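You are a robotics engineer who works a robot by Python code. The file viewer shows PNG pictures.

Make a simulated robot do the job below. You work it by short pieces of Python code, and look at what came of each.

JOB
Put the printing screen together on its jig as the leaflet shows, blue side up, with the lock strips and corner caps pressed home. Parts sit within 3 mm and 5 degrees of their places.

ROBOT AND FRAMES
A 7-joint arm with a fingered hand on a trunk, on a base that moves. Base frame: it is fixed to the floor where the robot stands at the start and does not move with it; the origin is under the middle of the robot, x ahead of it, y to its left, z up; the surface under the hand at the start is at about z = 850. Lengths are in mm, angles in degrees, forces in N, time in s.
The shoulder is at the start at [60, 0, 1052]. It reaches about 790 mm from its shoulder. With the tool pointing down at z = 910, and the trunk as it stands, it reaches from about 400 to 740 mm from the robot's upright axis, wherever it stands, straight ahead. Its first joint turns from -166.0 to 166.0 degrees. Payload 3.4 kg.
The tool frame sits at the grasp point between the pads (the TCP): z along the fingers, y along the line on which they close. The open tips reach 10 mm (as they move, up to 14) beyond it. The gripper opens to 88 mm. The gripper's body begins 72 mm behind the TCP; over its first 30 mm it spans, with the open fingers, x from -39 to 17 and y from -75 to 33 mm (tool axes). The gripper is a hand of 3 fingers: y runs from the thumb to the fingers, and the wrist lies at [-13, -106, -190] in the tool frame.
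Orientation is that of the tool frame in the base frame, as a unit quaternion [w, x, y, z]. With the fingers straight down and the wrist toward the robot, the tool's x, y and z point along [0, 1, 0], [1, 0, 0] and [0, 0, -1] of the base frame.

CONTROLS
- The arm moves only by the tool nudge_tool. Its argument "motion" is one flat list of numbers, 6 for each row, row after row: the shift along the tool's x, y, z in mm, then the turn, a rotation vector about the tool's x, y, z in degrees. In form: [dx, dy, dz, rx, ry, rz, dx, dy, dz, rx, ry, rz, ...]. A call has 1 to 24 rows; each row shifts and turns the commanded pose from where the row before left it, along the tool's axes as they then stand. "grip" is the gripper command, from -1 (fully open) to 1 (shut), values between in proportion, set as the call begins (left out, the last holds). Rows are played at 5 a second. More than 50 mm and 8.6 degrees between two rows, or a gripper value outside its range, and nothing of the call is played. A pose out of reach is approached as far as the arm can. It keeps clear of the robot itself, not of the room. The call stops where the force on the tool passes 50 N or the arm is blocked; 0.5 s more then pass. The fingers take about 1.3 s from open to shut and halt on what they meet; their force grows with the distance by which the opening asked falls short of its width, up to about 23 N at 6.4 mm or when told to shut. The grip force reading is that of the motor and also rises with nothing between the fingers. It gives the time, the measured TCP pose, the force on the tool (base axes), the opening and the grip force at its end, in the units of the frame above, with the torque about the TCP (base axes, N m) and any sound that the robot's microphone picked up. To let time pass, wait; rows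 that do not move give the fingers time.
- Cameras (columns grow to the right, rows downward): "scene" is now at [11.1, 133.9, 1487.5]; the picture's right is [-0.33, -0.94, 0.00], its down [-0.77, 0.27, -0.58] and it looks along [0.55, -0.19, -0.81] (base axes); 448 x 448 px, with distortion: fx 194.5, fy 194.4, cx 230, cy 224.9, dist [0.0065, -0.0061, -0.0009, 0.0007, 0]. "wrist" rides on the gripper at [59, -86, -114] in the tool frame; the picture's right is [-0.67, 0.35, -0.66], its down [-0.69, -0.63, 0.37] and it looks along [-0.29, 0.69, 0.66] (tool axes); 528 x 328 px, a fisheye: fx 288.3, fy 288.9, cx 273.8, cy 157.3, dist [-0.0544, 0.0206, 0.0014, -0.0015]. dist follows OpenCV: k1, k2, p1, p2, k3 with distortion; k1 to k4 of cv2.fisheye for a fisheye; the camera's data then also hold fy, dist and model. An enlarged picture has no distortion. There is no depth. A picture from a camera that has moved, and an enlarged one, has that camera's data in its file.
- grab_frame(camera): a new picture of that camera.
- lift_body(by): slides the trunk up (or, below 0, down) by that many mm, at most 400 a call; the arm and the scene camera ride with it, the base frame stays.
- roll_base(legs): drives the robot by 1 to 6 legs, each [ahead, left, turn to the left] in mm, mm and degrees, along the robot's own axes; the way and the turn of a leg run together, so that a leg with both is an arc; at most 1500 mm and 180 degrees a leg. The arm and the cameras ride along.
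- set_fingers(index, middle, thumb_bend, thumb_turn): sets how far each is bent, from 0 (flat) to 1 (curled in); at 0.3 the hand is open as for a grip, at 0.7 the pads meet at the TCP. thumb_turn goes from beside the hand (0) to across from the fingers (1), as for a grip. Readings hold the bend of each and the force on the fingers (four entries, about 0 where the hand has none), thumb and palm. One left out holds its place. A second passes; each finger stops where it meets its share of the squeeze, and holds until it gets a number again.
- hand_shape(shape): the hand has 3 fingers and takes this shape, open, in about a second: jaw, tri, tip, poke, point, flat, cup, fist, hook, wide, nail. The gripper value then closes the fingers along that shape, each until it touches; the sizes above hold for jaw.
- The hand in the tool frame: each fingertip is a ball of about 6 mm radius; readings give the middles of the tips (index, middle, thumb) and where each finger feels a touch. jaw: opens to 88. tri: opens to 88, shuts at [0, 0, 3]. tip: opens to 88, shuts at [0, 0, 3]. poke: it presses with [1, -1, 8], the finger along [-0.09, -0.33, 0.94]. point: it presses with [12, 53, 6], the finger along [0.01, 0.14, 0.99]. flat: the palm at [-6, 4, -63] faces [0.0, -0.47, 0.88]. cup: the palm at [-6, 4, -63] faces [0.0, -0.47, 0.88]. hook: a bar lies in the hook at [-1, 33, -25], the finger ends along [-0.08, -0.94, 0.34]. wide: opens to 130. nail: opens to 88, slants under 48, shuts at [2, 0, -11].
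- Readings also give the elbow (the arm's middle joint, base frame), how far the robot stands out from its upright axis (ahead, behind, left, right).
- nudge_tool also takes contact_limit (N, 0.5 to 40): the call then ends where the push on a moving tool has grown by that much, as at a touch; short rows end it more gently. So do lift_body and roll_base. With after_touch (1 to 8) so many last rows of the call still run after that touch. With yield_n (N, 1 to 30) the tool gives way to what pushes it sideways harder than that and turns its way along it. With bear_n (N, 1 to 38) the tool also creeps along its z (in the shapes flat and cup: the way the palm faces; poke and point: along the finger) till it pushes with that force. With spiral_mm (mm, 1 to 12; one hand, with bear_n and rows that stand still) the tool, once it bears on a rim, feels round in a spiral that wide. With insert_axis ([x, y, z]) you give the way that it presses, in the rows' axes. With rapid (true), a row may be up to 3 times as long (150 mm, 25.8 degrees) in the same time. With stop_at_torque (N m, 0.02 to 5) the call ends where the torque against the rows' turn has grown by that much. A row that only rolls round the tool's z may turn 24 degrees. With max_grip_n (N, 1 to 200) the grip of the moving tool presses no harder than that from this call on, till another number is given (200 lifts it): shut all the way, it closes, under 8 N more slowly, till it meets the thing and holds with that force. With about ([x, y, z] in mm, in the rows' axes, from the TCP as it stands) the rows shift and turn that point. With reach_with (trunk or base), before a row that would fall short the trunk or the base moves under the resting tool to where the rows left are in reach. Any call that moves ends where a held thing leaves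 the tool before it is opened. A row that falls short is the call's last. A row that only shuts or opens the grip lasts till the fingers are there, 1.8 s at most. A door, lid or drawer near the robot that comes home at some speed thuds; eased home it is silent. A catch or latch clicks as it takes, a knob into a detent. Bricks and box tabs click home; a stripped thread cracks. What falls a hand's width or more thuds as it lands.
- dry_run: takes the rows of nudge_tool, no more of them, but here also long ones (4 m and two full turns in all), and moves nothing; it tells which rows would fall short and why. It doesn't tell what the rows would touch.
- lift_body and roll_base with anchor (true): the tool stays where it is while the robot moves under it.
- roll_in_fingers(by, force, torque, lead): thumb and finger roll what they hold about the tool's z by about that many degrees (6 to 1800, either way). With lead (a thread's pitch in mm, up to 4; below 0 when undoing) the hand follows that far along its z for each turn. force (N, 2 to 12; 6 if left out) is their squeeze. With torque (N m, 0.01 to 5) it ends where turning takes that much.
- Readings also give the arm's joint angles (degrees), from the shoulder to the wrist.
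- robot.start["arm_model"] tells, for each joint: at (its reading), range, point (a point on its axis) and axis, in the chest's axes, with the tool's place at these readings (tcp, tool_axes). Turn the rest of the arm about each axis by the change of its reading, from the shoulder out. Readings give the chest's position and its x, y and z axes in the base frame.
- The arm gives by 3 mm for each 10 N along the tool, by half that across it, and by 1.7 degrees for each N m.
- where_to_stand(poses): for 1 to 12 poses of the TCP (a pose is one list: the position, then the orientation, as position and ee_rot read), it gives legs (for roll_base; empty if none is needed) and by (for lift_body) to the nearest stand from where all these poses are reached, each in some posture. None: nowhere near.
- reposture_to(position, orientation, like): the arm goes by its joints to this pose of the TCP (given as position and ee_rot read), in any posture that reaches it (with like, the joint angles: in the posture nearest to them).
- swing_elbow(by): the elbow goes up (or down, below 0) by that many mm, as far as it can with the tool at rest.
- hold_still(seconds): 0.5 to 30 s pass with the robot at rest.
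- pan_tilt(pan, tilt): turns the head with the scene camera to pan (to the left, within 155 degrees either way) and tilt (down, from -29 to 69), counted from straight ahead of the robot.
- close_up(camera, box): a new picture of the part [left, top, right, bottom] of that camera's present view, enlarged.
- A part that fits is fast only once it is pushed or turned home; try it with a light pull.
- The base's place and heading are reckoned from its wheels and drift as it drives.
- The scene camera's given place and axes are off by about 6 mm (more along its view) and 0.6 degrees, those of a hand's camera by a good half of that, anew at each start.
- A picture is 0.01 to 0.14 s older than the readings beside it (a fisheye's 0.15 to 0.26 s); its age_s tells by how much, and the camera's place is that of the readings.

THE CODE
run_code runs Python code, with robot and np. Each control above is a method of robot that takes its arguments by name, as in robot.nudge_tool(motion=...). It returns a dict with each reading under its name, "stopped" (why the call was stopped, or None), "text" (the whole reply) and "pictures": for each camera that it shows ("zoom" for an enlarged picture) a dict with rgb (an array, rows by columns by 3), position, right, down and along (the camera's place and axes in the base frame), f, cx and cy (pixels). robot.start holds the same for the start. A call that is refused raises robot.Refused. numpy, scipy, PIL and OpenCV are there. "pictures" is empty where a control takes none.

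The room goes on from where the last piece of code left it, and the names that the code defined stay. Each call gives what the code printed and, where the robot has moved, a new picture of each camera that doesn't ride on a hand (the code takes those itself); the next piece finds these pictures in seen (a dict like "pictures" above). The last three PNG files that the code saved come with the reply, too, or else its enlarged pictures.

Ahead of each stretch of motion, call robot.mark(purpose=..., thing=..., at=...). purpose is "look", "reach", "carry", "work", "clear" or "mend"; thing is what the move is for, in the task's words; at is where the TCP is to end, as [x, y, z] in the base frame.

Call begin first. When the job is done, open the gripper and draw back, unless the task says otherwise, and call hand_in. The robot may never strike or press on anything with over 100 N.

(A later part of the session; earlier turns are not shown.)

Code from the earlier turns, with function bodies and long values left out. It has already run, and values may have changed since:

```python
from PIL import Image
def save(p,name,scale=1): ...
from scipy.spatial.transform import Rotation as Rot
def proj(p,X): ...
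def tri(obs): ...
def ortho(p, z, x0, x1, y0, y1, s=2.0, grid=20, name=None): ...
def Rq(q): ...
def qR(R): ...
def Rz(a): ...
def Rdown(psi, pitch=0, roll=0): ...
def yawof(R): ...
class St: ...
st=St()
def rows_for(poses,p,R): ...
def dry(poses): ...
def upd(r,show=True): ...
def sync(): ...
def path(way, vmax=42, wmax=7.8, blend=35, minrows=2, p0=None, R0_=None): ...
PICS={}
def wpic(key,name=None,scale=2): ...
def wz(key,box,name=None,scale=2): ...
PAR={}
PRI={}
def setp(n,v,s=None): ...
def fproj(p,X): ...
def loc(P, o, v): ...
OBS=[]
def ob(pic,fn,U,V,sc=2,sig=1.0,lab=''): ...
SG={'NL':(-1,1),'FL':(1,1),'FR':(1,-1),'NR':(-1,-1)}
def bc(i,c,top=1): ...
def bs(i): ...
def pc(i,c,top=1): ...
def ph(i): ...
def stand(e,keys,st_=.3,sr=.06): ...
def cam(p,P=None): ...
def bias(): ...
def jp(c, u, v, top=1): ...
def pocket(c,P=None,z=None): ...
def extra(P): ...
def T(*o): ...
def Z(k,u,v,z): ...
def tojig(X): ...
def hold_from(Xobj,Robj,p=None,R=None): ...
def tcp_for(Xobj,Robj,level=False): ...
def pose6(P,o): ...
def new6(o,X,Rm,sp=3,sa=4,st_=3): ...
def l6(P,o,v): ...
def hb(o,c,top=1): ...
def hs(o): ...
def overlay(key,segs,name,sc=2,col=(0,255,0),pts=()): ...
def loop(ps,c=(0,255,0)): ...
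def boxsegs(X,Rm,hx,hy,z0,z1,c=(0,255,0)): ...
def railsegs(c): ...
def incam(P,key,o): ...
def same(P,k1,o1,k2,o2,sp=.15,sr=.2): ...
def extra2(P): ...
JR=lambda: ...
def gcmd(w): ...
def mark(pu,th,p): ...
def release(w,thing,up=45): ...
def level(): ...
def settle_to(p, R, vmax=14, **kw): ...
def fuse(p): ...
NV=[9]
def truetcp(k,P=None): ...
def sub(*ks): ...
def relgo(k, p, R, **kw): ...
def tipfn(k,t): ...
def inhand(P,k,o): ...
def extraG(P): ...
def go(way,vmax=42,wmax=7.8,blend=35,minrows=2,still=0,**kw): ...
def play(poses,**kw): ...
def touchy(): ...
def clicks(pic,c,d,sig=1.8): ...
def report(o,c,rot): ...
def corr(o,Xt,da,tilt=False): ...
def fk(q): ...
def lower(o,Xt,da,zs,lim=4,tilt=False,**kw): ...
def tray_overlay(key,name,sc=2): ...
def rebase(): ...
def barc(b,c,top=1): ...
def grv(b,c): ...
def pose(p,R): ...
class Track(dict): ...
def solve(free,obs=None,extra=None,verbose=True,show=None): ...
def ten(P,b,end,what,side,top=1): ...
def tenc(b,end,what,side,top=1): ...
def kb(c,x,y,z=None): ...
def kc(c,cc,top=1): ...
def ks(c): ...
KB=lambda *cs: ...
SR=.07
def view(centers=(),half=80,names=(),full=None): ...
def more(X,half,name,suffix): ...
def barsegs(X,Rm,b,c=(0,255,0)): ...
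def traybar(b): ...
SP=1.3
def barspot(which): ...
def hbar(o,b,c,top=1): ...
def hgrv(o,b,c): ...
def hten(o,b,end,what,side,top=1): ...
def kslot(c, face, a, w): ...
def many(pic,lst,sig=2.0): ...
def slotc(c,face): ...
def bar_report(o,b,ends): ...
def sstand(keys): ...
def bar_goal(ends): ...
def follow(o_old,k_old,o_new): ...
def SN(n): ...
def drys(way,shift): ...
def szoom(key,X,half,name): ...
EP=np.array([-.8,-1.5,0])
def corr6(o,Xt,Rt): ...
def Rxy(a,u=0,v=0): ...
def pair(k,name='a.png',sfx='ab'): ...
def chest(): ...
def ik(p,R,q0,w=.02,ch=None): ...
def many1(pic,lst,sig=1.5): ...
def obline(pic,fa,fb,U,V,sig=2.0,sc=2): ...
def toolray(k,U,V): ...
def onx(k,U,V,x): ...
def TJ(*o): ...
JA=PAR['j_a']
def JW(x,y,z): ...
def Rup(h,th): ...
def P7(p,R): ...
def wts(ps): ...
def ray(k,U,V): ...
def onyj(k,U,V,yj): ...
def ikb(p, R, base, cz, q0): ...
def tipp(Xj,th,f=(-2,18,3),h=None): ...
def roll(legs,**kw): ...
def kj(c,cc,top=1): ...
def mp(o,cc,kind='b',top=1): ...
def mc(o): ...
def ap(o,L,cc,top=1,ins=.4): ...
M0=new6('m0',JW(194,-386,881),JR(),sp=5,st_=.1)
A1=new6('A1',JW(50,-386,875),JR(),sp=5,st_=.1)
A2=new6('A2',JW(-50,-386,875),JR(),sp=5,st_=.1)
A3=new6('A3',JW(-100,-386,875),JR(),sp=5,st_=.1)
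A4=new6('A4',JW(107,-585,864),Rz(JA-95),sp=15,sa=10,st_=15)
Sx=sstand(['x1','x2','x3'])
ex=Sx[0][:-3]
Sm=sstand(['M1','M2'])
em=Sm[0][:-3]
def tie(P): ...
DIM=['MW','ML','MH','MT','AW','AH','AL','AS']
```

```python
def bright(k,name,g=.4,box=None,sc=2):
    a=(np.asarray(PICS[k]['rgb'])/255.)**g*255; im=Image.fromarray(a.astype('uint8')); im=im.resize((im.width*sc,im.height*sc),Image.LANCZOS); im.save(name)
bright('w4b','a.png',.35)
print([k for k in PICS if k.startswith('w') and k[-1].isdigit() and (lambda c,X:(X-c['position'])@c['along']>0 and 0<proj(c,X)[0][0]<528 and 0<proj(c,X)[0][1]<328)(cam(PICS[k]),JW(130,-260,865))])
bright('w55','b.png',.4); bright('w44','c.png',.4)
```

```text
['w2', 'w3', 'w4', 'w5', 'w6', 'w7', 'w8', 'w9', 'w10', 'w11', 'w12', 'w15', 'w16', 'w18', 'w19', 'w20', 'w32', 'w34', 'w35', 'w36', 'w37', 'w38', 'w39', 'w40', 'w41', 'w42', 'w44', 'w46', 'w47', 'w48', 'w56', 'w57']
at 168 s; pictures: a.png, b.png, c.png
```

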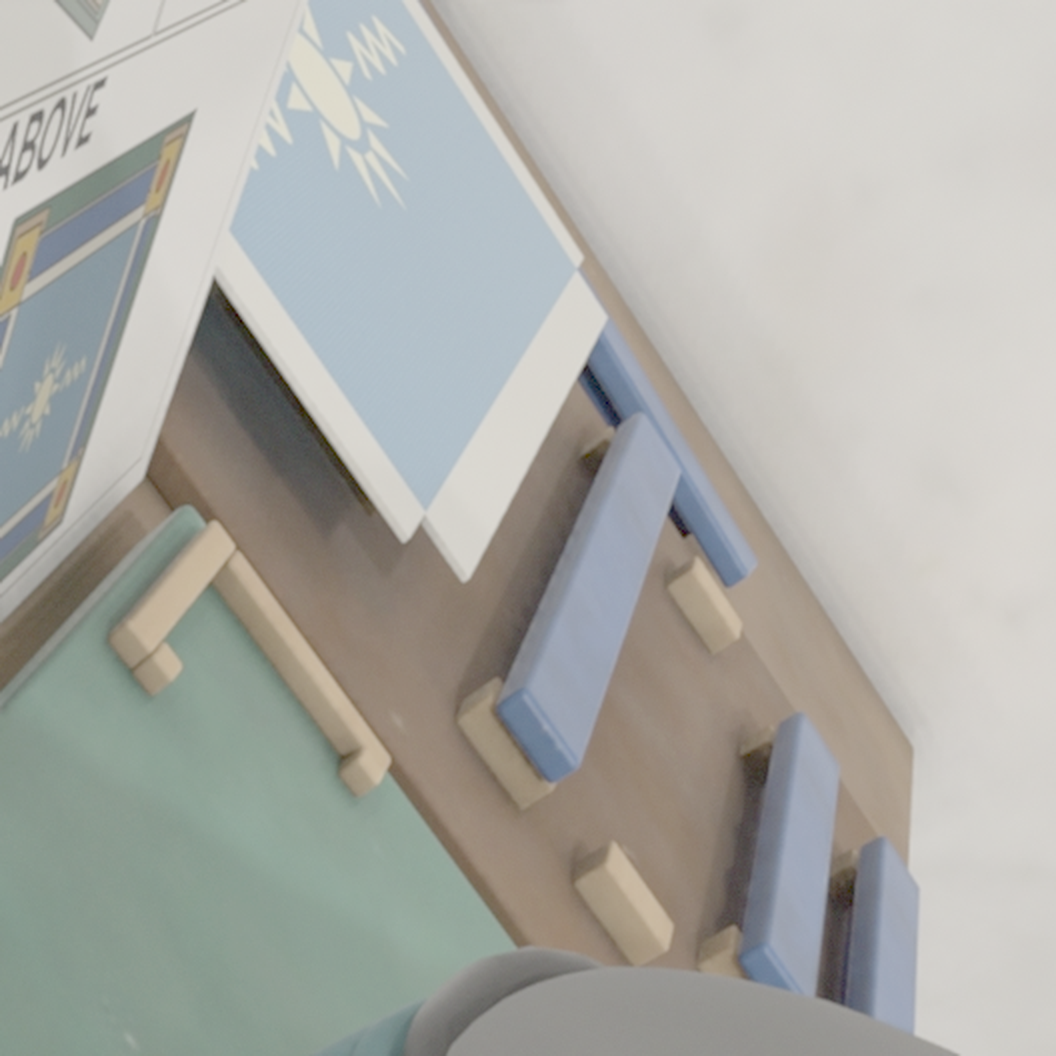

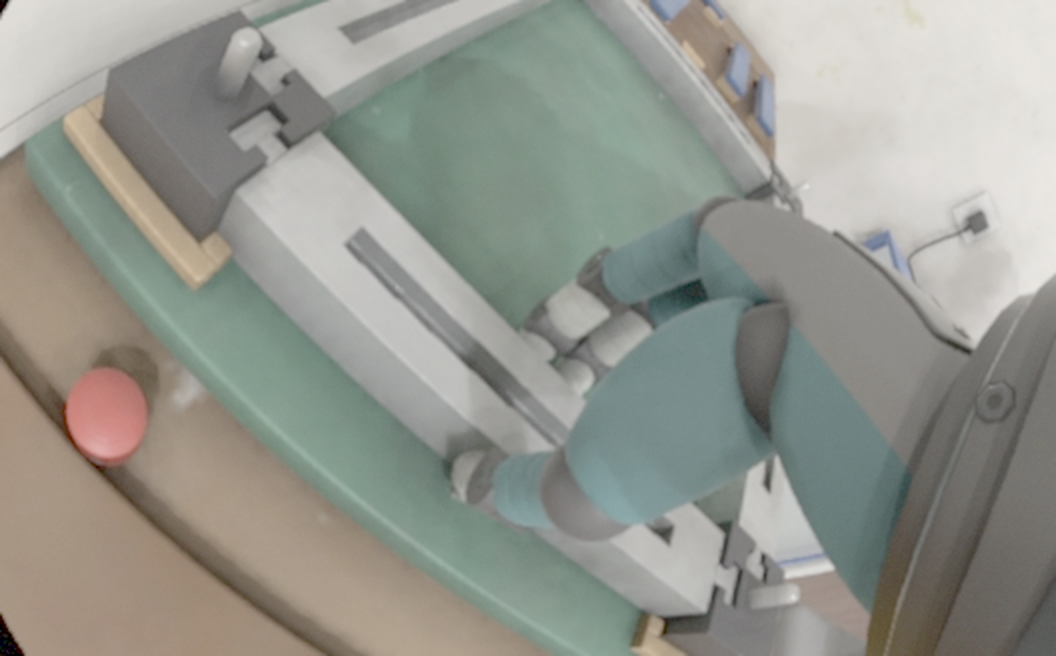

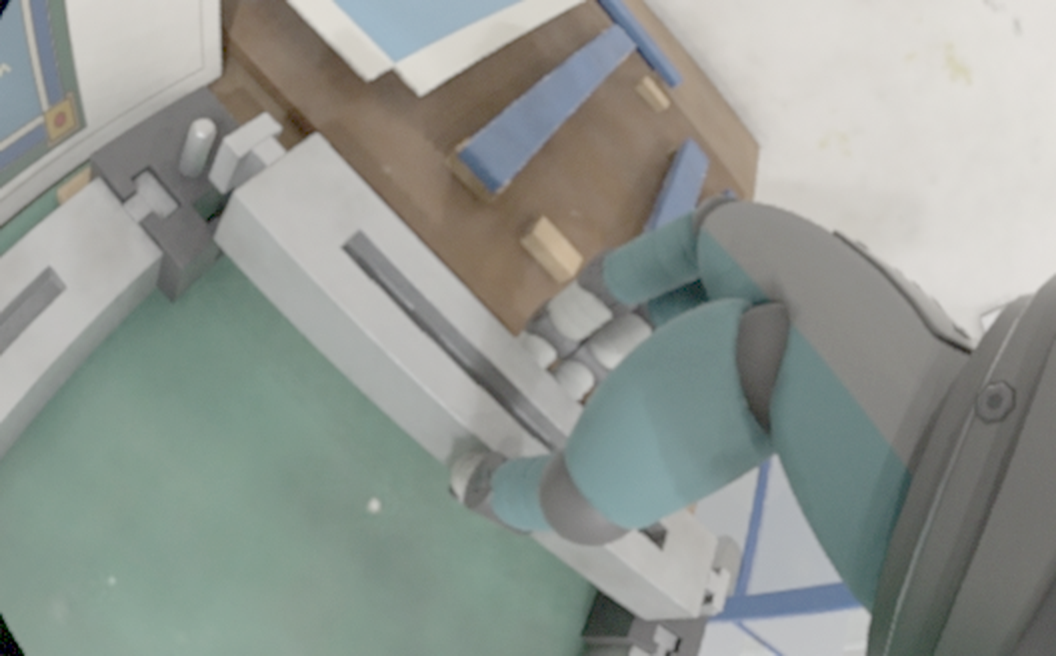

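```python
for uv in [(372,515),(215,300),(290,402)]: print(tojig(Z('w4b',*uv,PAR['zt'])).round(1))
# finger profile in tool (y,z) relative to the tip centre, radii
FP=np.array([[0,0],[4.1,-13.7],[7.6,-34.7],[-5,-70]]);FRad=[6,7.2,8.3,9.5]
def prof(xt,zt_,th):
    c,s=np.cos(np.radians(th)),np.sin(np.radians(th))
    P=np.c_[xt+c*FP[:,1]-s*FP[:,0],zt_-s*FP[:,1]-c*FP[:,0]]
    t=np.linspace(0,3,91); return np.c_[np.interp(t,range(4),P[:,0]),np.interp(t,range(4),P[:,1]),np.interp(t,range(4),FRad)]
def dbox(p,x0,x1,z0,z1): return (np.hypot(np.maximum(np.maximum(x0-p[:,0],p[:,0]-x1),0),np.maximum(np.maximum(z0-p[:,1],p[:,1]-z1),0))-p[:,2]).min()
def clr(xt,zt_,th):
    p=prof(xt,zt_,th); return round(dbox(p,36.6,59.6,868,876.4),1),round(dbox(p,88.8,300,879.9,881.5),1),round((p[:,1]-p[:,2]).min()-858.55,1)
for w in [(76,900,52),(78,885,52),(79,878,52),(82,872,52),(87,868,52),(92,866.3,50),(97,865.7,47),(101,865.7,43),(103,865.7,40),(105,865.7,38)]: print(w,clr(*w))
```

```text
[ 109.5 -297.4  858.5]
[ 171.5 -294.7  858.5]
[ 142.6 -296.3  858.5]
(76, 900, 52) (np.float64(22.7), np.float64(16.5), np.float64(35.5))
(78, 885, 52) (np.float64(10.8), np.float64(5.4), np.float64(20.5))
(79, 878, 52) (np.float64(5.3), np.float64(4.0), np.float64(13.5))
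(82, 872, 52) (np.float64(2.6), np.float64(4.4), np.float64(7.5))
(87, 868, 52) (np.float64(2.7), np.float64(4.3), np.float64(3.5))
(92, 866.3, 50) (np.float64(3.5), np.float64(2.7), np.float64(1.8))
(97, 865.7, 47) (np.float64(4.2), np.float64(0.8), np.float64(1.2))
(101, 865.7, 43) (np.float64(4.8), np.float64(-0.5), np.float64(1.2))
(103, 865.7, 40) (np.float64(4.9), np.float64(-0.7), np.float64(1.2))
(105, 865.7, 38) (np.float64(5.4), np.float64(-1.0), np.float64(1.2))
at 168 s; pictures: none, as the robot has not moved
```

```python
DRF=dict(a=-0.29,c=np.array([528.,-183,0]),d=np.array([-1.2,-3.3,0]))
def o2w(p): return Rz(DRF['a'])@(np.array(p,float)-DRF['c'])+DRF['c']+DRF['d']
def w2o(p,R): return Rz(-DRF['a'])@(np.array(p,float)-DRF['c']-DRF['d'])+DRF['c'],Rz(-DRF['a'])@R
def view(centers=(),half=80,names=(),full=None,loose=False):
    k='w%d'%NV[0]; e='e%d'%NV[0]; NV[0]+=1
    W=fuse(wpic(k,full)); st.k=k; st.e=e; st.S=stand(e,[k],SP,SR)
    for a,v in zip('xyz',o2w(W['tp'])-W['tp']): setp(e+'_d'+a,v,6 if loose and a!='z' else SP+.3)
    setp(e+'_rz',DRF['a'],.6 if loose else .1)
    for i,X in enumerate(centers):
        more(X,half[i] if hasattr(half,'__len__') else half,names[i] if i<len(names) else None,'abcdefg'[i])
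    print('view',k); return k
FT=np.array([-1,25.9,3.5])
def upose(x,y,z,th,f=None): return w2o(*tipp((x,y,z),th,FT if f is None else f))
YM=-385.6
p1,R1=upose(74,YM,903,55)
pm=w2o(JW(55,-300,965),np.eye(3))[0]
Rm_=st.cR@Rot.from_rotvec(Rot.from_matrix(st.cR.T@R1).as_rotvec()*.75).as_matrix()
way=[(pm,Rm_),(p1+[0,0,25],R1),(p1,R1)]
ps=path(way); print(len(ps),dry(ps))
assert dry(ps).startswith('every')
mark('reach','mesh',p1)
r=go(way,still=1); print(r['joint angles'],r['elbow'],r['fingertips'])
k=view([JW(85,YM,880)],half=60,names=['b.png'],full='a.png')
```

```text
14 every row is in reach
fingertips at the last pose, as now bent (base frame): [[483.0, -470.0, 905.0], [484.0, -456.0, 905.0], [526.0, -470.0, 936.0]]
t 171.3 stop: None | p [ 501.9 -467.6  922.9] yaw 172.3 tz [32.6 -4.7] | F [0.6, 0.1, 0.8] T [0.0, 0.0, 0.01] w 40.3 g 0.0 | cmd-meas [ 0.7  0.9 -2.2]
    ["joints allow a turn about the tool's z of: [20.0, -100.0]"]
[21.6, 53.1, -40.0, 46.5, 29.4, 89.3, 126.8] [311.6, -188.4, 1119.6] [[4.6, 25.9, 3.7], [-8.9, 25.9, 3.4], [0.0, -27.3, 2.7]]
view w61
at 171 s; pictures: scene, a.png, b.png
```

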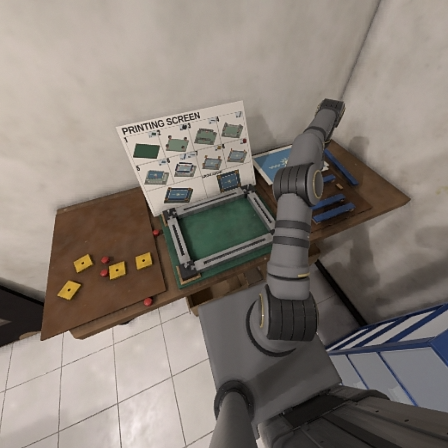

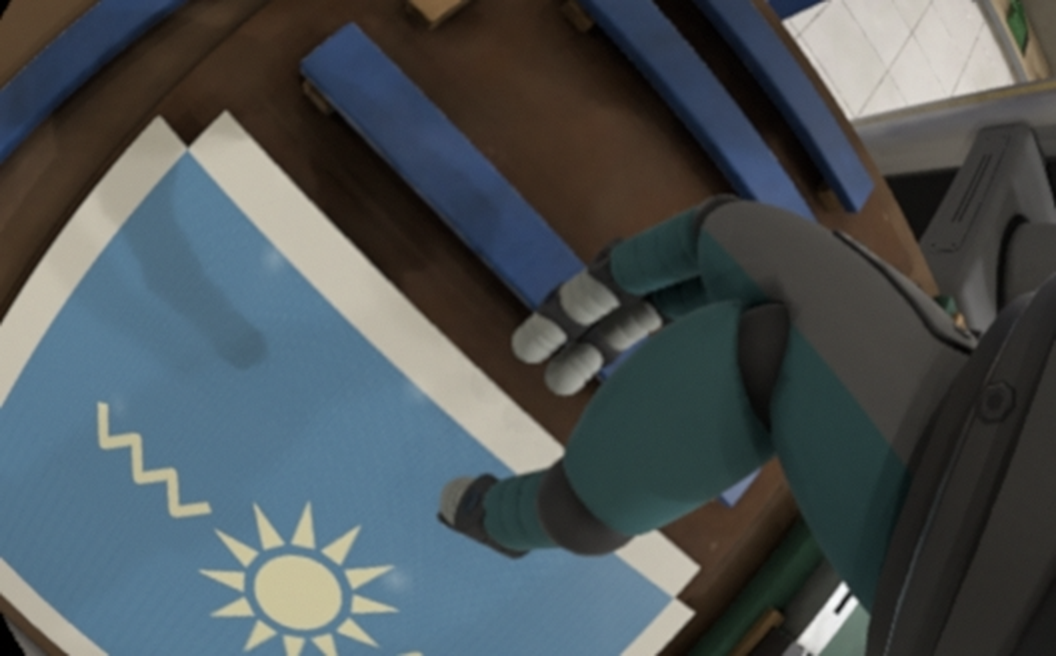

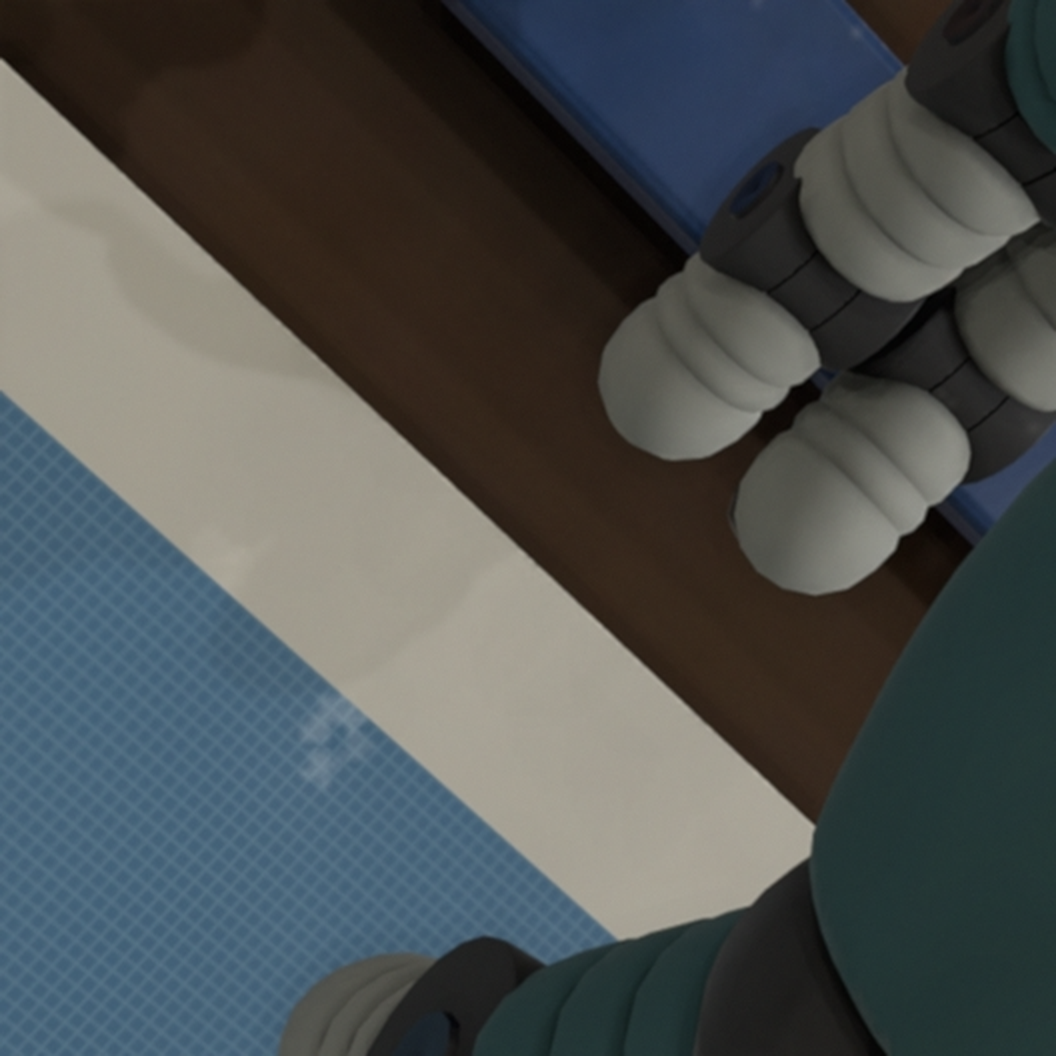

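```python
more(mp('m0','NR')(PAR),50,'a.png','b'); more(mp('m0','NL')(PAR),30,'b.png','c'); more(mc('m0')(PAR),50,'c.png','d')
```

```text
at 171 s; pictures: a.png, b.png, c.png
```

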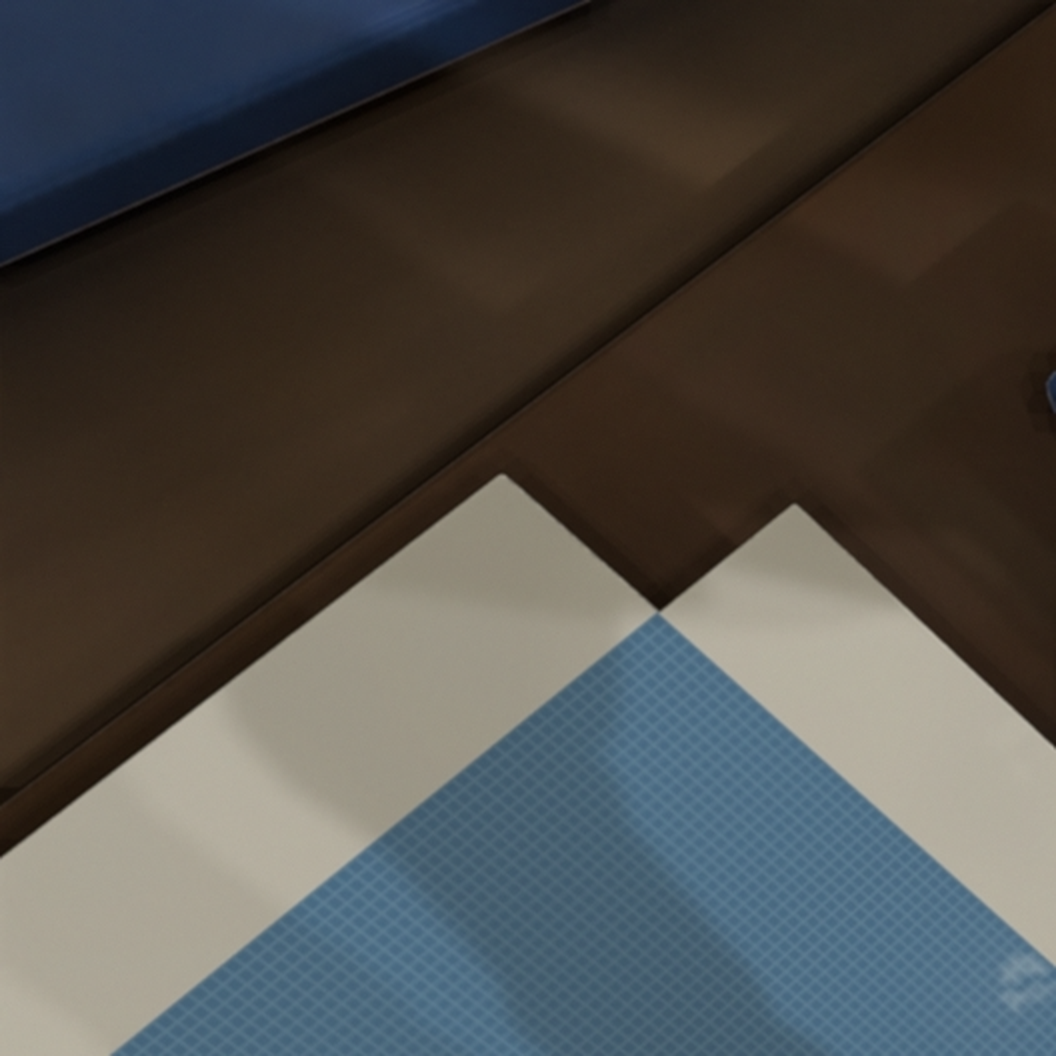

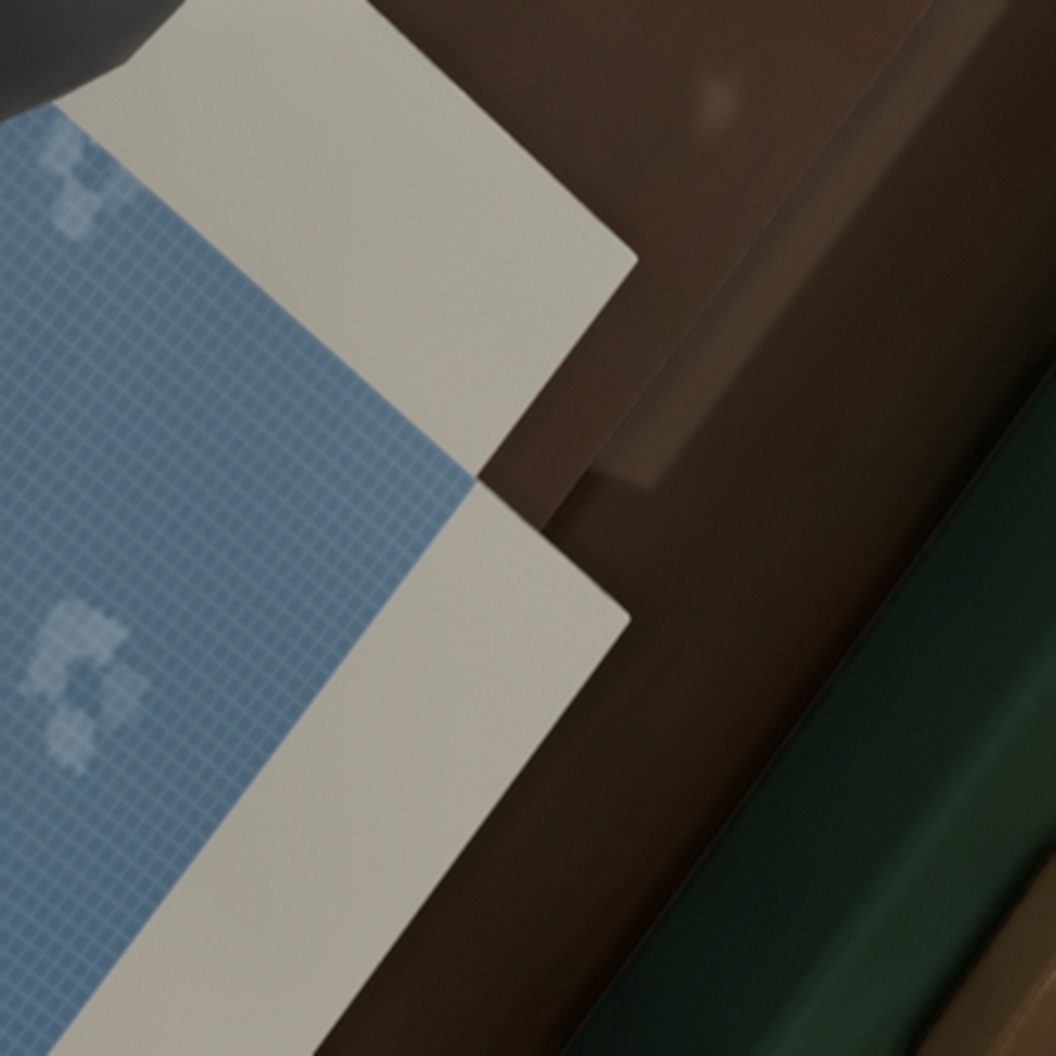

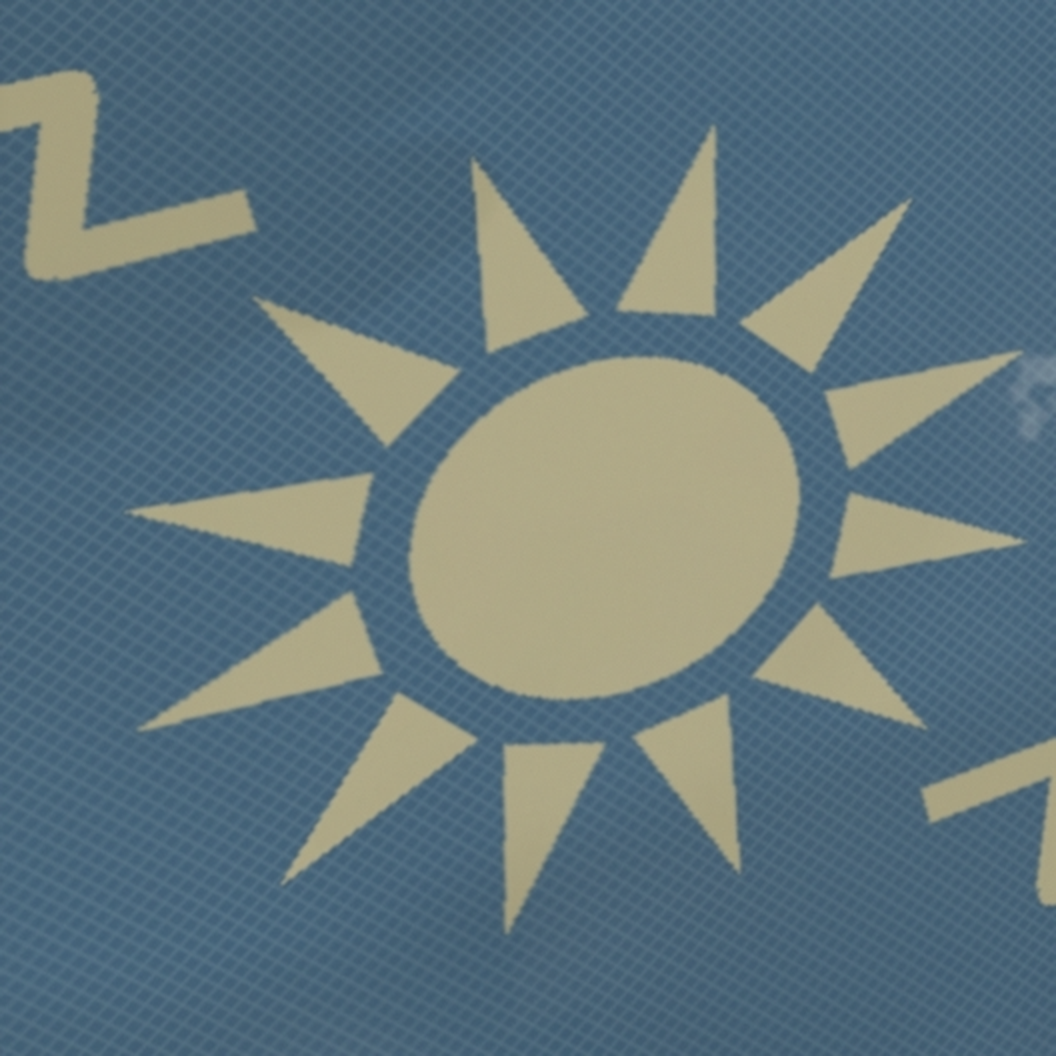

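```python
setp('SUN',40,5); setp('SUNx',0,.5); setp('SUNy',0,.5)
def sun(o,a): return lambda P:l6(P,o,[P['SUNx']+P['SUN']*np.cos(np.radians(a)),P['SUNy']+P['SUN']*np.sin(np.radians(a)),0])
many('w61b',[(mp('m0','NR'),(659,612)),(mp('m0','NR','y'),(502,472)),(mp('m0','NR','x'),(795,502))])
many('w61c',[(mp('m0','NL'),(477,478)),(mp('m0','NL','y'),(632,618)),(mp('m0','NL','x'),(639,259))])
many('w61d',[(sun('m0',a),uv) for a,uv in zip((-90,-120,-150,180,150,120,90,60,30,0,-30,-60),[(252,296),(472,156),(715,123),(912,197),(1024,351),(1027,541),(927,730),(741,876),(506,937),(280,887),(135,732),(123,512)])],sig=3)
for uv in [(3,60),(815,827)]: obline('w61a',mp('m0','NL','x'),mp('m0','NR','x'),*uv)
for uv in [(3,394),(615,937)]: obline('w61a',mp('m0','NL'),mp('m0','NR'),*uv)
solve(st.S+SN(57)+Sx+Sm+SN(15)+M0+A1+A2+A3+A4+DIM+['SUN','SUNx','SUNy'],sub('w61','w57','x1','x2','x3','M1','M2','w15'),extra=tie,show=st.S+DIM+['SUN','SUNx','SUNy'])
for o in ('m0','A1'): print(o,tojig(pose6(PAR,o)[0]).round(1),round(PAR[o+'_a']-JA,2))
def tipsj(k=None):
    tp,tR=truetcp(k or st.k); return np.array([tojig(tp+tR@np.array(f)) for f in st.last['fingertips']]).round(1)
print(tipsj(), PRI[st.e+'_dx'],PRI[st.e+'_dy'])
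tp,tR=truetcp(st.k); print('th',np.degrees(np.arcsin(-tR[2,2])),'x axis',(JR().T@tR[:,0]).round(4))
```

```text
e61_dx=-2.64(0.40), e61_dy=-2.78(0.90), e61_dz=0.78(0.70), e61_rx=0.01(0.07), e61_ry=0.01(0.07), e61_rz=-0.27(0.08), MW=174.20(0.80), ML=254.19(0.72), MH=17.53(0.15), MT=1.58(0.39), AW=22.99(0.36), AH=7.88(0.51), AL=246.72(0.97), AS=166.69(1.08), SUN=38.12(0.20), SUNx=0.21(0.38), SUNy=0.13(0.25)
rms 0.33 []
m0 [ 193.4 -385.8  881.3] 0.03
A1 [  48.  -385.6  876.3] 0.05
[[  73.4 -392.5  905.5]
 [  73.2 -379.   905.7]
 [ 116.4 -387.8  936.9]] (-2.6432508695522756, 1.6) (-3.1630329738073897, 1.6)
th 54.87159141508808 x axis [-0. -1.  0.]
at 171 s; pictures: none, as the robot has not moved
```

```python
OFF=np.array([0.7,0,-2.6])
def up2(x,y,z,th,f=None): return upose(x+OFF[0],y+OFF[1],z+OFF[2],th,f)
W_=[(76,898,55),(79,887,55),(80.5,878.5,55),(84,872.3,54),(88.5,868.3,52),(93,866.6,49),(97.5,866.1,45.3),(101,866.1,41.8)]
print([clr(*w) for w in W_])
ps=[up2(x,YM,z,th) for x,z,th in W_]
assert dry(ps).startswith('every')
mark('reach','mesh',ps[-1][0]); st.e0=st.cp-st.p
r=play(ps+[ps[-1]],contact_limit=2.5); print(r['finger forces'],r['fingertips'])
def meshviews(o,names=('a.png','b.png','c.png')):
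    k=view([truetcp(st.k)[0] if False else mp(o,'NR')(PAR),mp(o,'NL')(PAR),mc(o)(PAR)],half=[45,35,55],names=[None,None,None]); return k
k=view([JW(90,YM,875),mp('m0','NR')(PAR),mp('m0','NL')(PAR),mc('m0')(PAR)],half=[60,45,35,55],names=['b.png'],full='a.png'); pair(k,'c.png','bc')
```

```text
[(np.float64(21.1), np.float64(14.9), np.float64(33.5)), (np.float64(13.6), np.float64(5.2), np.float64(22.5)), (np.float64(7.4), np.float64(2.4), np.float64(14.0)), (np.float64(4.9), np.float64(2.9), np.float64(7.8)), (np.float64(3.9), np.float64(3.1), np.float64(3.8)), (np.float64(3.8), np.float64(2.1), np.float64(2.1)), (np.float64(3.8), np.float64(0.6), np.float64(1.6)), (np.float64(4.4), np.float64(-0.5), np.float64(1.6))]
t 173.3 stop: stopped in row 5: the force on the tool changed by as much as was asked; the commanded pose now lies on the row's line, as far along as the tool got | p [ 510.  -468.2  897. ] yaw 172.5 tz [32.6 -4.6] | F [0.3, 0.7, 0.2] T [0.02, 0.0, 0.0] w 40.6 g 0.1 | cmd-meas [0. 0. 0.]
    ["joints allow a turn about the tool's z of: [20.0, -260.0]", "stopped in row 5: the force on the tool changed by as much as was asked; the commanded pose now lies on the row's line, as far along as the tool got"]
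[0.1, 0.2, 0.1, 0.0, 0.0, 0.0] [[4.6, 25.9, 3.7], [-9.3, 27.3, 3.7], [0.0, -27.3, 2.7]]
view w62
at 173 s; pictures: scene, a.png, b.png, c.png
```

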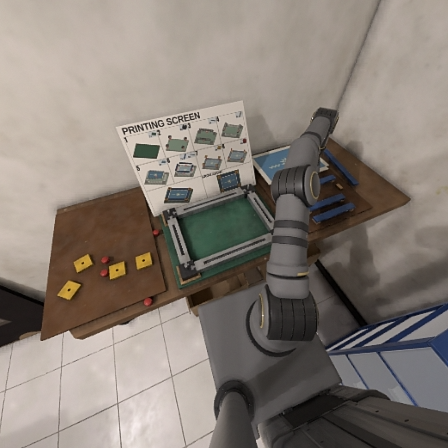

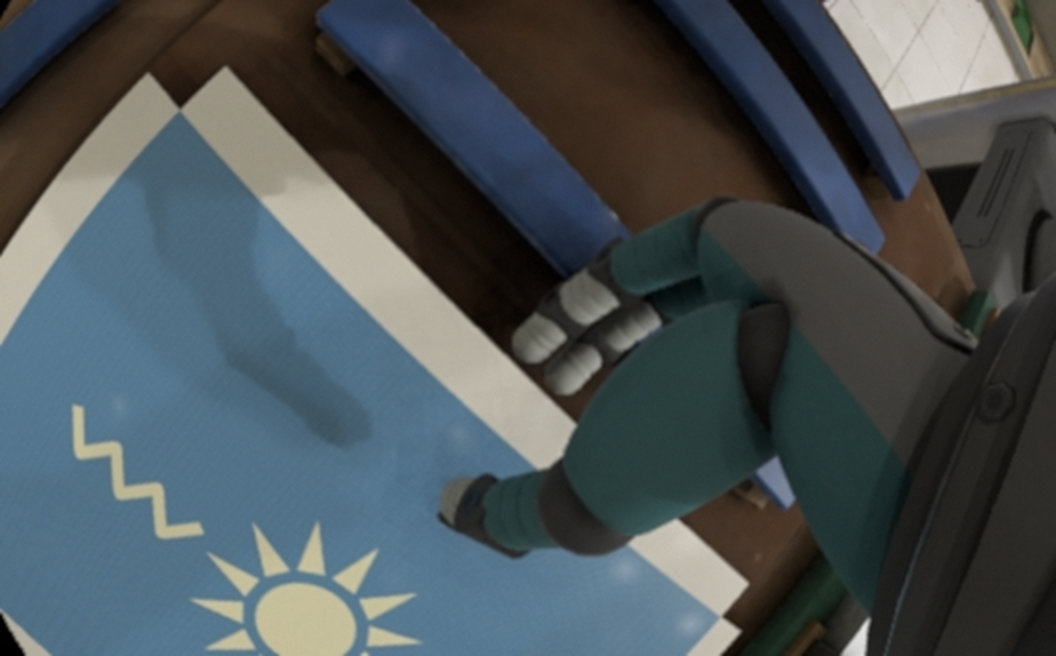

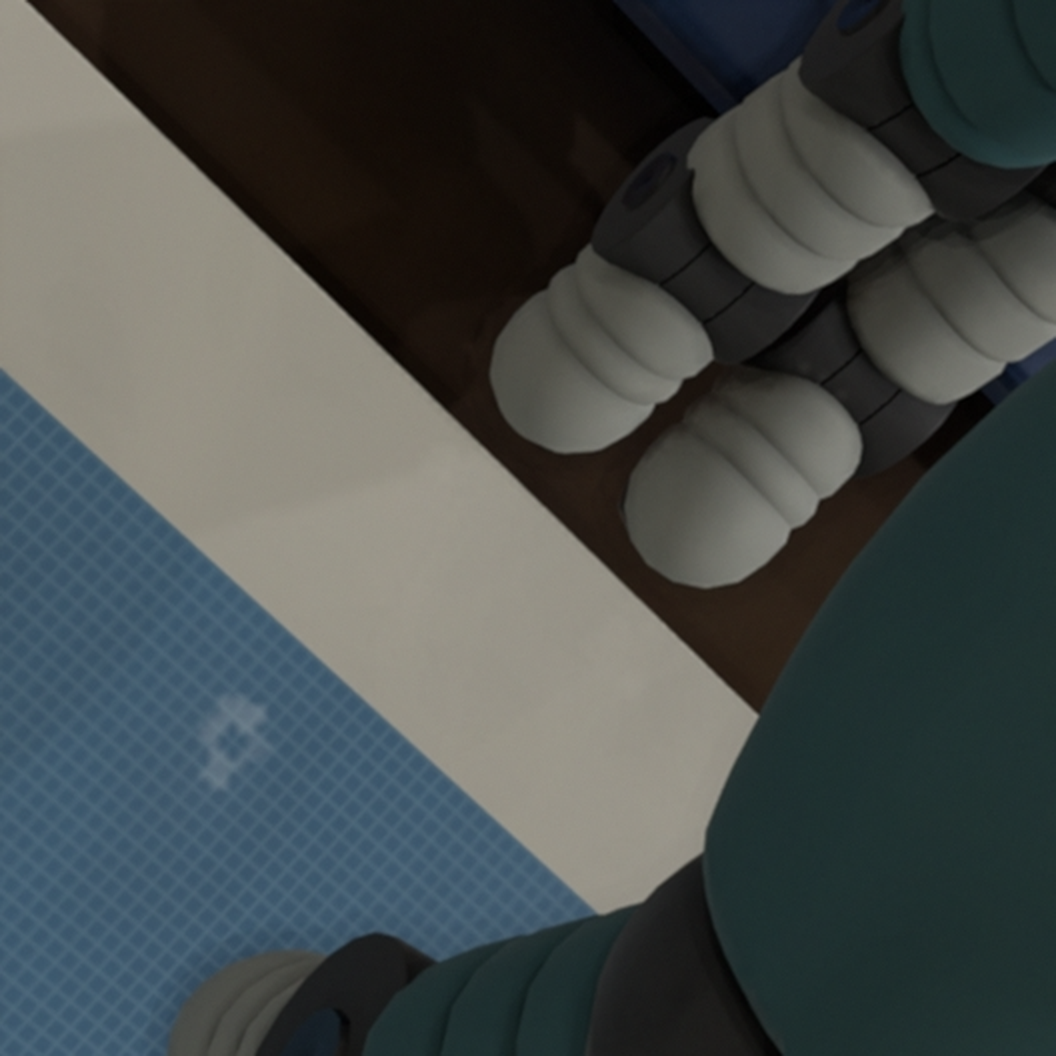

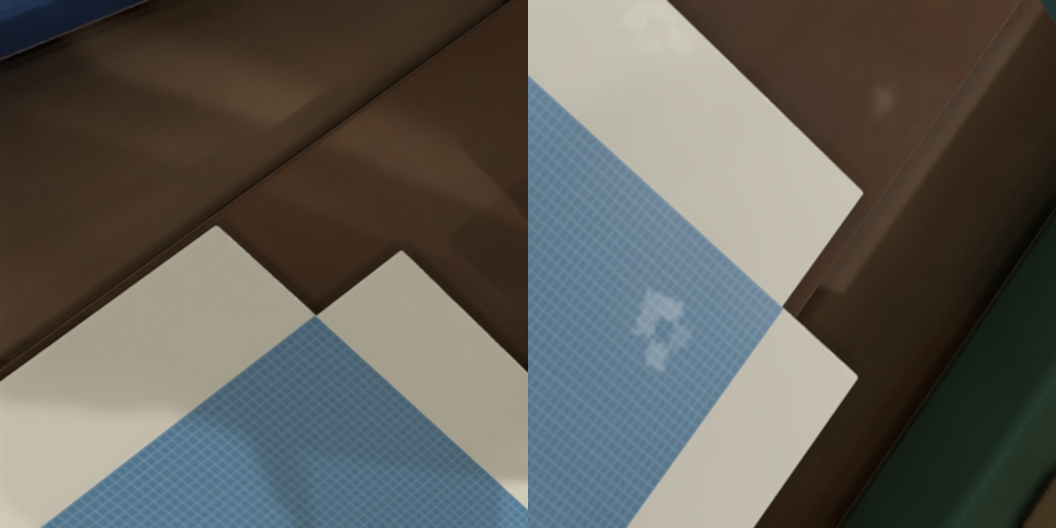

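```python
from scipy.ndimage import map_coordinates, gaussian_filter1d
def samp(img,uv): return np.stack([map_coordinates(img[...,c],[uv[...,1],uv[...,0]],order=1,mode='nearest') for c in range(3)],-1)
def autoedge(pic,fa,fb,fin,test,n=12,rng=12,t0=.04,t1=.96,chan=(1,0,0),sig=1.0,thr=6):
    # edge fa->fb; fin: a point on the bright side; test(bright rgb, other rgb)->bool
    p=PICS[pic];img=np.asarray(p['rgb']).astype(float);c=cam(p);H,W=img.shape[:2];A,B,I=fa(PAR),fb(PAR),fin(PAR)
    ts=np.linspace(t0,t1,200);X=A+ts[:,None]*(B-A);uv=fproj(c,X)
    ok=((X-c['position'])@c['along']>5)&(uv[:,0]>8)&(uv[:,0]<W-8)&(uv[:,1]>8)&(uv[:,1]<H-8)
    idx=np.where(ok)[0]
    if len(idx)==0: return 0
    L=np.linalg.norm(uv[idx[0]]-uv[idx[-1]]); n=int(min(n,max(2,L/12),len(idx))); cnt=0
    e=(B-A)/np.linalg.norm(B-A); m=(I-A)-((I-A)@e)*e; m/=np.linalg.norm(m)
    for i in idx[np.linspace(0,len(idx)-1,n).round().astype(int)]:
        q=fproj(c,np.array([X[i],X[i]+e*.5,X[i]+m*.5])); d=q[1]-q[0];d/=np.linalg.norm(d);nn=np.array([-d[1],d[0]]); nn*=np.sign(nn@(q[2]-q[0]))
        s=np.arange(-rng-5,rng+5.01,.25); g=q[0]+s[:,None,None]*nn+np.arange(-3,4)[None,:,None]*d
        col=samp(img,g).mean(1); gr=gaussian_filter1d(col@np.array(chan,float),3,order=1)*4
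        cand=[j for j in range(20,len(s)-20) if gr[j]>=gr[j-1] and gr[j]>gr[j+1] and gr[j]>thr and test(col[j+14],col[j-14])]
        if not cand: continue
        j=max(cand,key=lambda j:gr[j]/(1+(s[j]/rng)**2)); u=q[0]+s[j]*nn; t=ts[i]
        if not(3<u[0]<W-3 and 3<u[1]<H-3): continue
        OBS.append((pic,(lambda P,t=t:fa(P)*(1-t)+fb(P)*t),u[0],u[1],sig,'auto',nn)); cnt+=1
    return cnt
def hemlike(a): return a[0]>95 and a[0]>=a[2]+4 and a[0]-a[2]<.25*a[0] and abs(a[0]-a[1])<.07*a[0]
def bluelike(b): return b[2]>b[0]*1.25 and b[2]>b[1]*1.08 and b[2]>55
def meshauto(o,pics,rng=12,outer=True):
    n=0
    for pic in pics:
        OBS[:]=[x for x in OBS if not(x[0]==pic and x[5]=='auto')]
        sg=1.0 if 'model' not in PICS[pic] or PICS[pic].get('model')!='fisheye' else .5
        r_=rng if sg==1 else max(3,rng/3)
        for a,b,kd in (('NL','NR','x'),('FL','FR','x'),('NL','FL','y'),('NR','FR','y')):
            n+=autoedge(pic,mp(o,a),mp(o,b),mp(o,a,kd),lambda w,b:hemlike(w) and bluelike(b),rng=r_,t0=.01,t1=.99,sig=sg,n=8)
            if outer: n+=autoedge(pic,mp(o,a,kd),mp(o,b,kd),mp(o,a),lambda w,b:hemlike(w) and b[0]<.7*w[0],rng=r_,t0=.01,t1=.99,sig=sg*1.5,n=5)
    return n
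def meshsegs(o,c=(0,255,0)):
    f=lambda *a:mp(o,*a)(PAR)
    return loop([f(x) for x in ('NL','FL','FR','NR')],c)+loop([f('NL','x'),f('NL'),f('NL','y'),f('FL','y'),f('FL'),f('FL','x'),f('FR','x'),f('FR'),f('FR','y'),f('NR','y'),f('NR'),f('NR','x')],c)
M1_=new6('m1',*pose6(PAR,'m0'),sp=3,sa=1,st_=.1); setp('m1_z',PAR['m0_z'],.1)
for rg in (25,8):
    print(meshauto('m1',['w62a','w62b','w62c'],rg)); solve(st.S+M1_,sub('w62'),verbose=rg==8)
print(tojig(pose6(PAR,'m1')[0]).round(1),round(PAR['m1_a']-JA,2)); print(tipsj())
overlay('w62',meshsegs('m1')+boxsegs(*pose6(PAR,'A1'),PAR['AW']/2,PAR['AL']/2,-PAR['AH'],0)+boxsegs(*pose6(PAR,'A2'),PAR['AW']/2,PAR['AS']/2,-PAR['AH'],0),'a.png')
overlay('w62a',meshsegs('m1')+boxsegs(*pose6(PAR,'A1'),PAR['AW']/2,PAR['AL']/2,-PAR['AH'],0),'b.png')
```

```text
53
61
e62_dx=-3.03(1.44), e62_dy=-3.20(1.41), e62_dz=-2.71(0.19), m1_x=600.62(1.44), m1_y=-483.22(1.42), m1_z=881.31(0.10), m1_a=-8.09(0.10), m1_u=0.00(0.09), m1_v=-0.05(0.09)
rms 0.31 []
[ 194.8 -385.6  881.3] 0.03
[[  81.6 -392.4  876.9]
 [  80.4 -378.5  876.1]
 [ 124.6 -387.6  908.3]]
at 173 s; pictures: a.png, b.png
```

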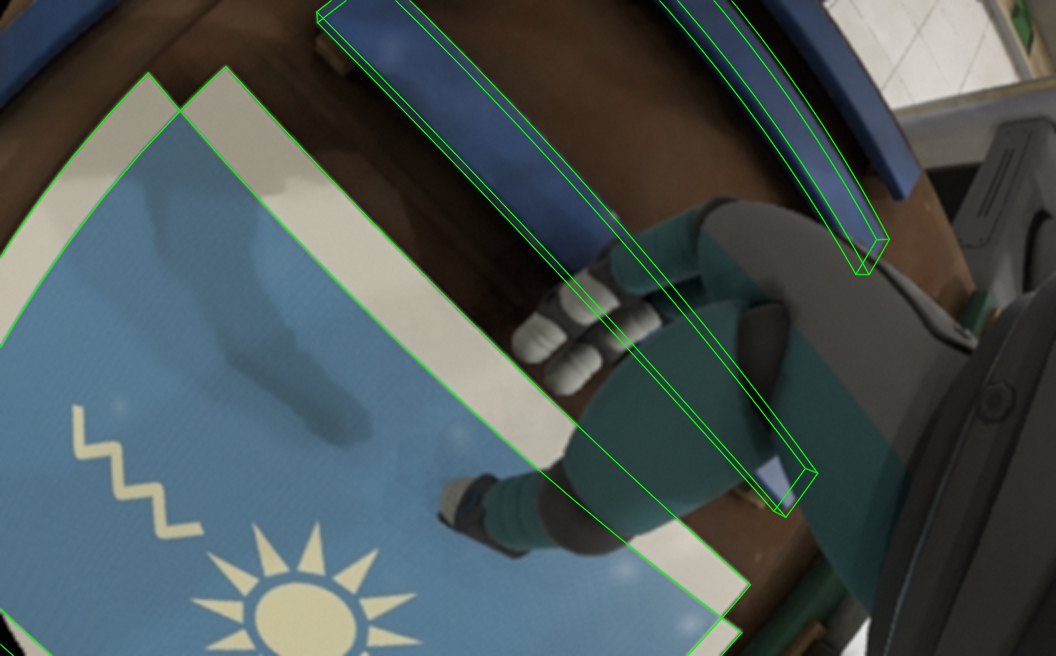

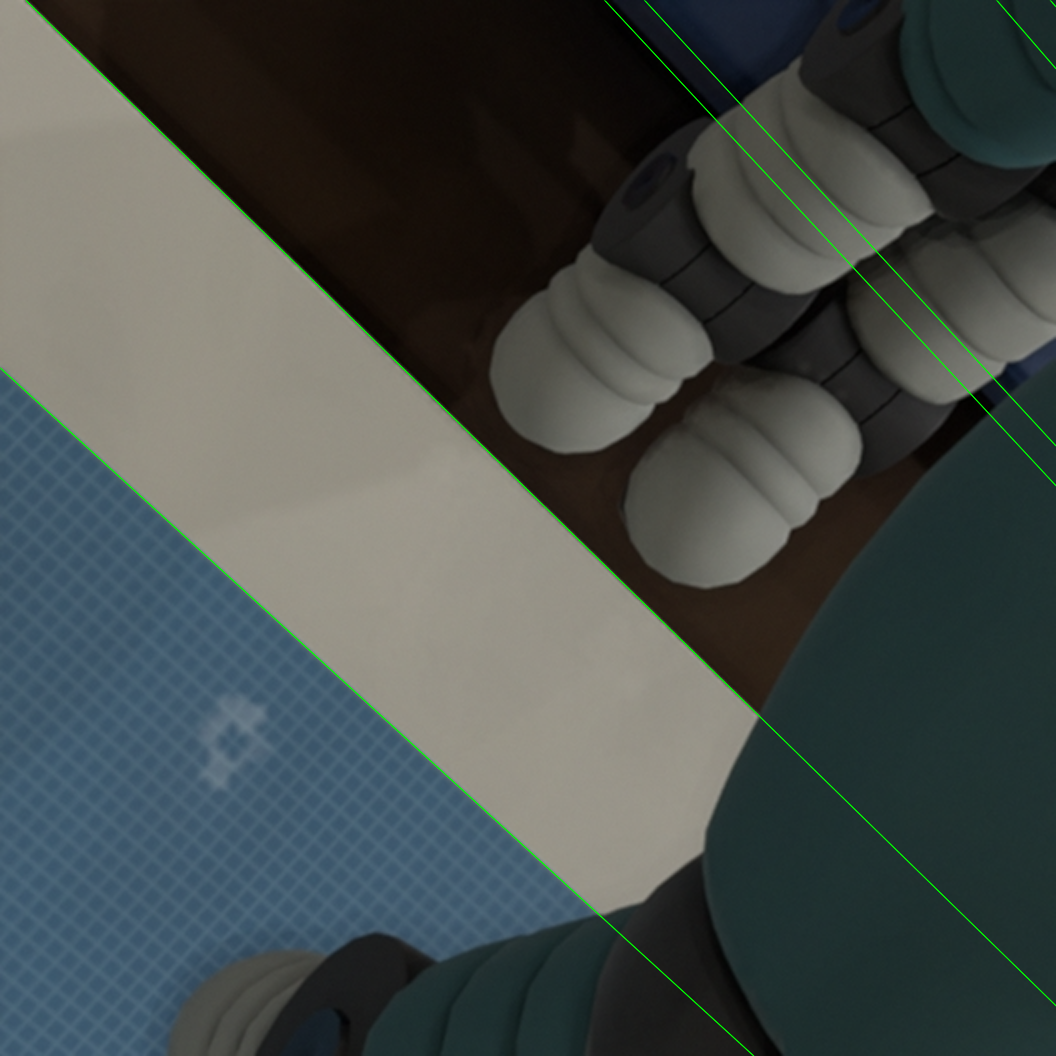

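```python
more(ap('A1','AL','FR')(PAR)+[-5,5,0],30,'a.png','e'); more(ap('A1','AL','FL')(PAR),25,'b.png','f'); more(ap('A2','AS','NL')(PAR)+[-12,0,0],35,'c.png','g')
```

```text
at 173 s; pictures: a.png, b.png, c.png
```

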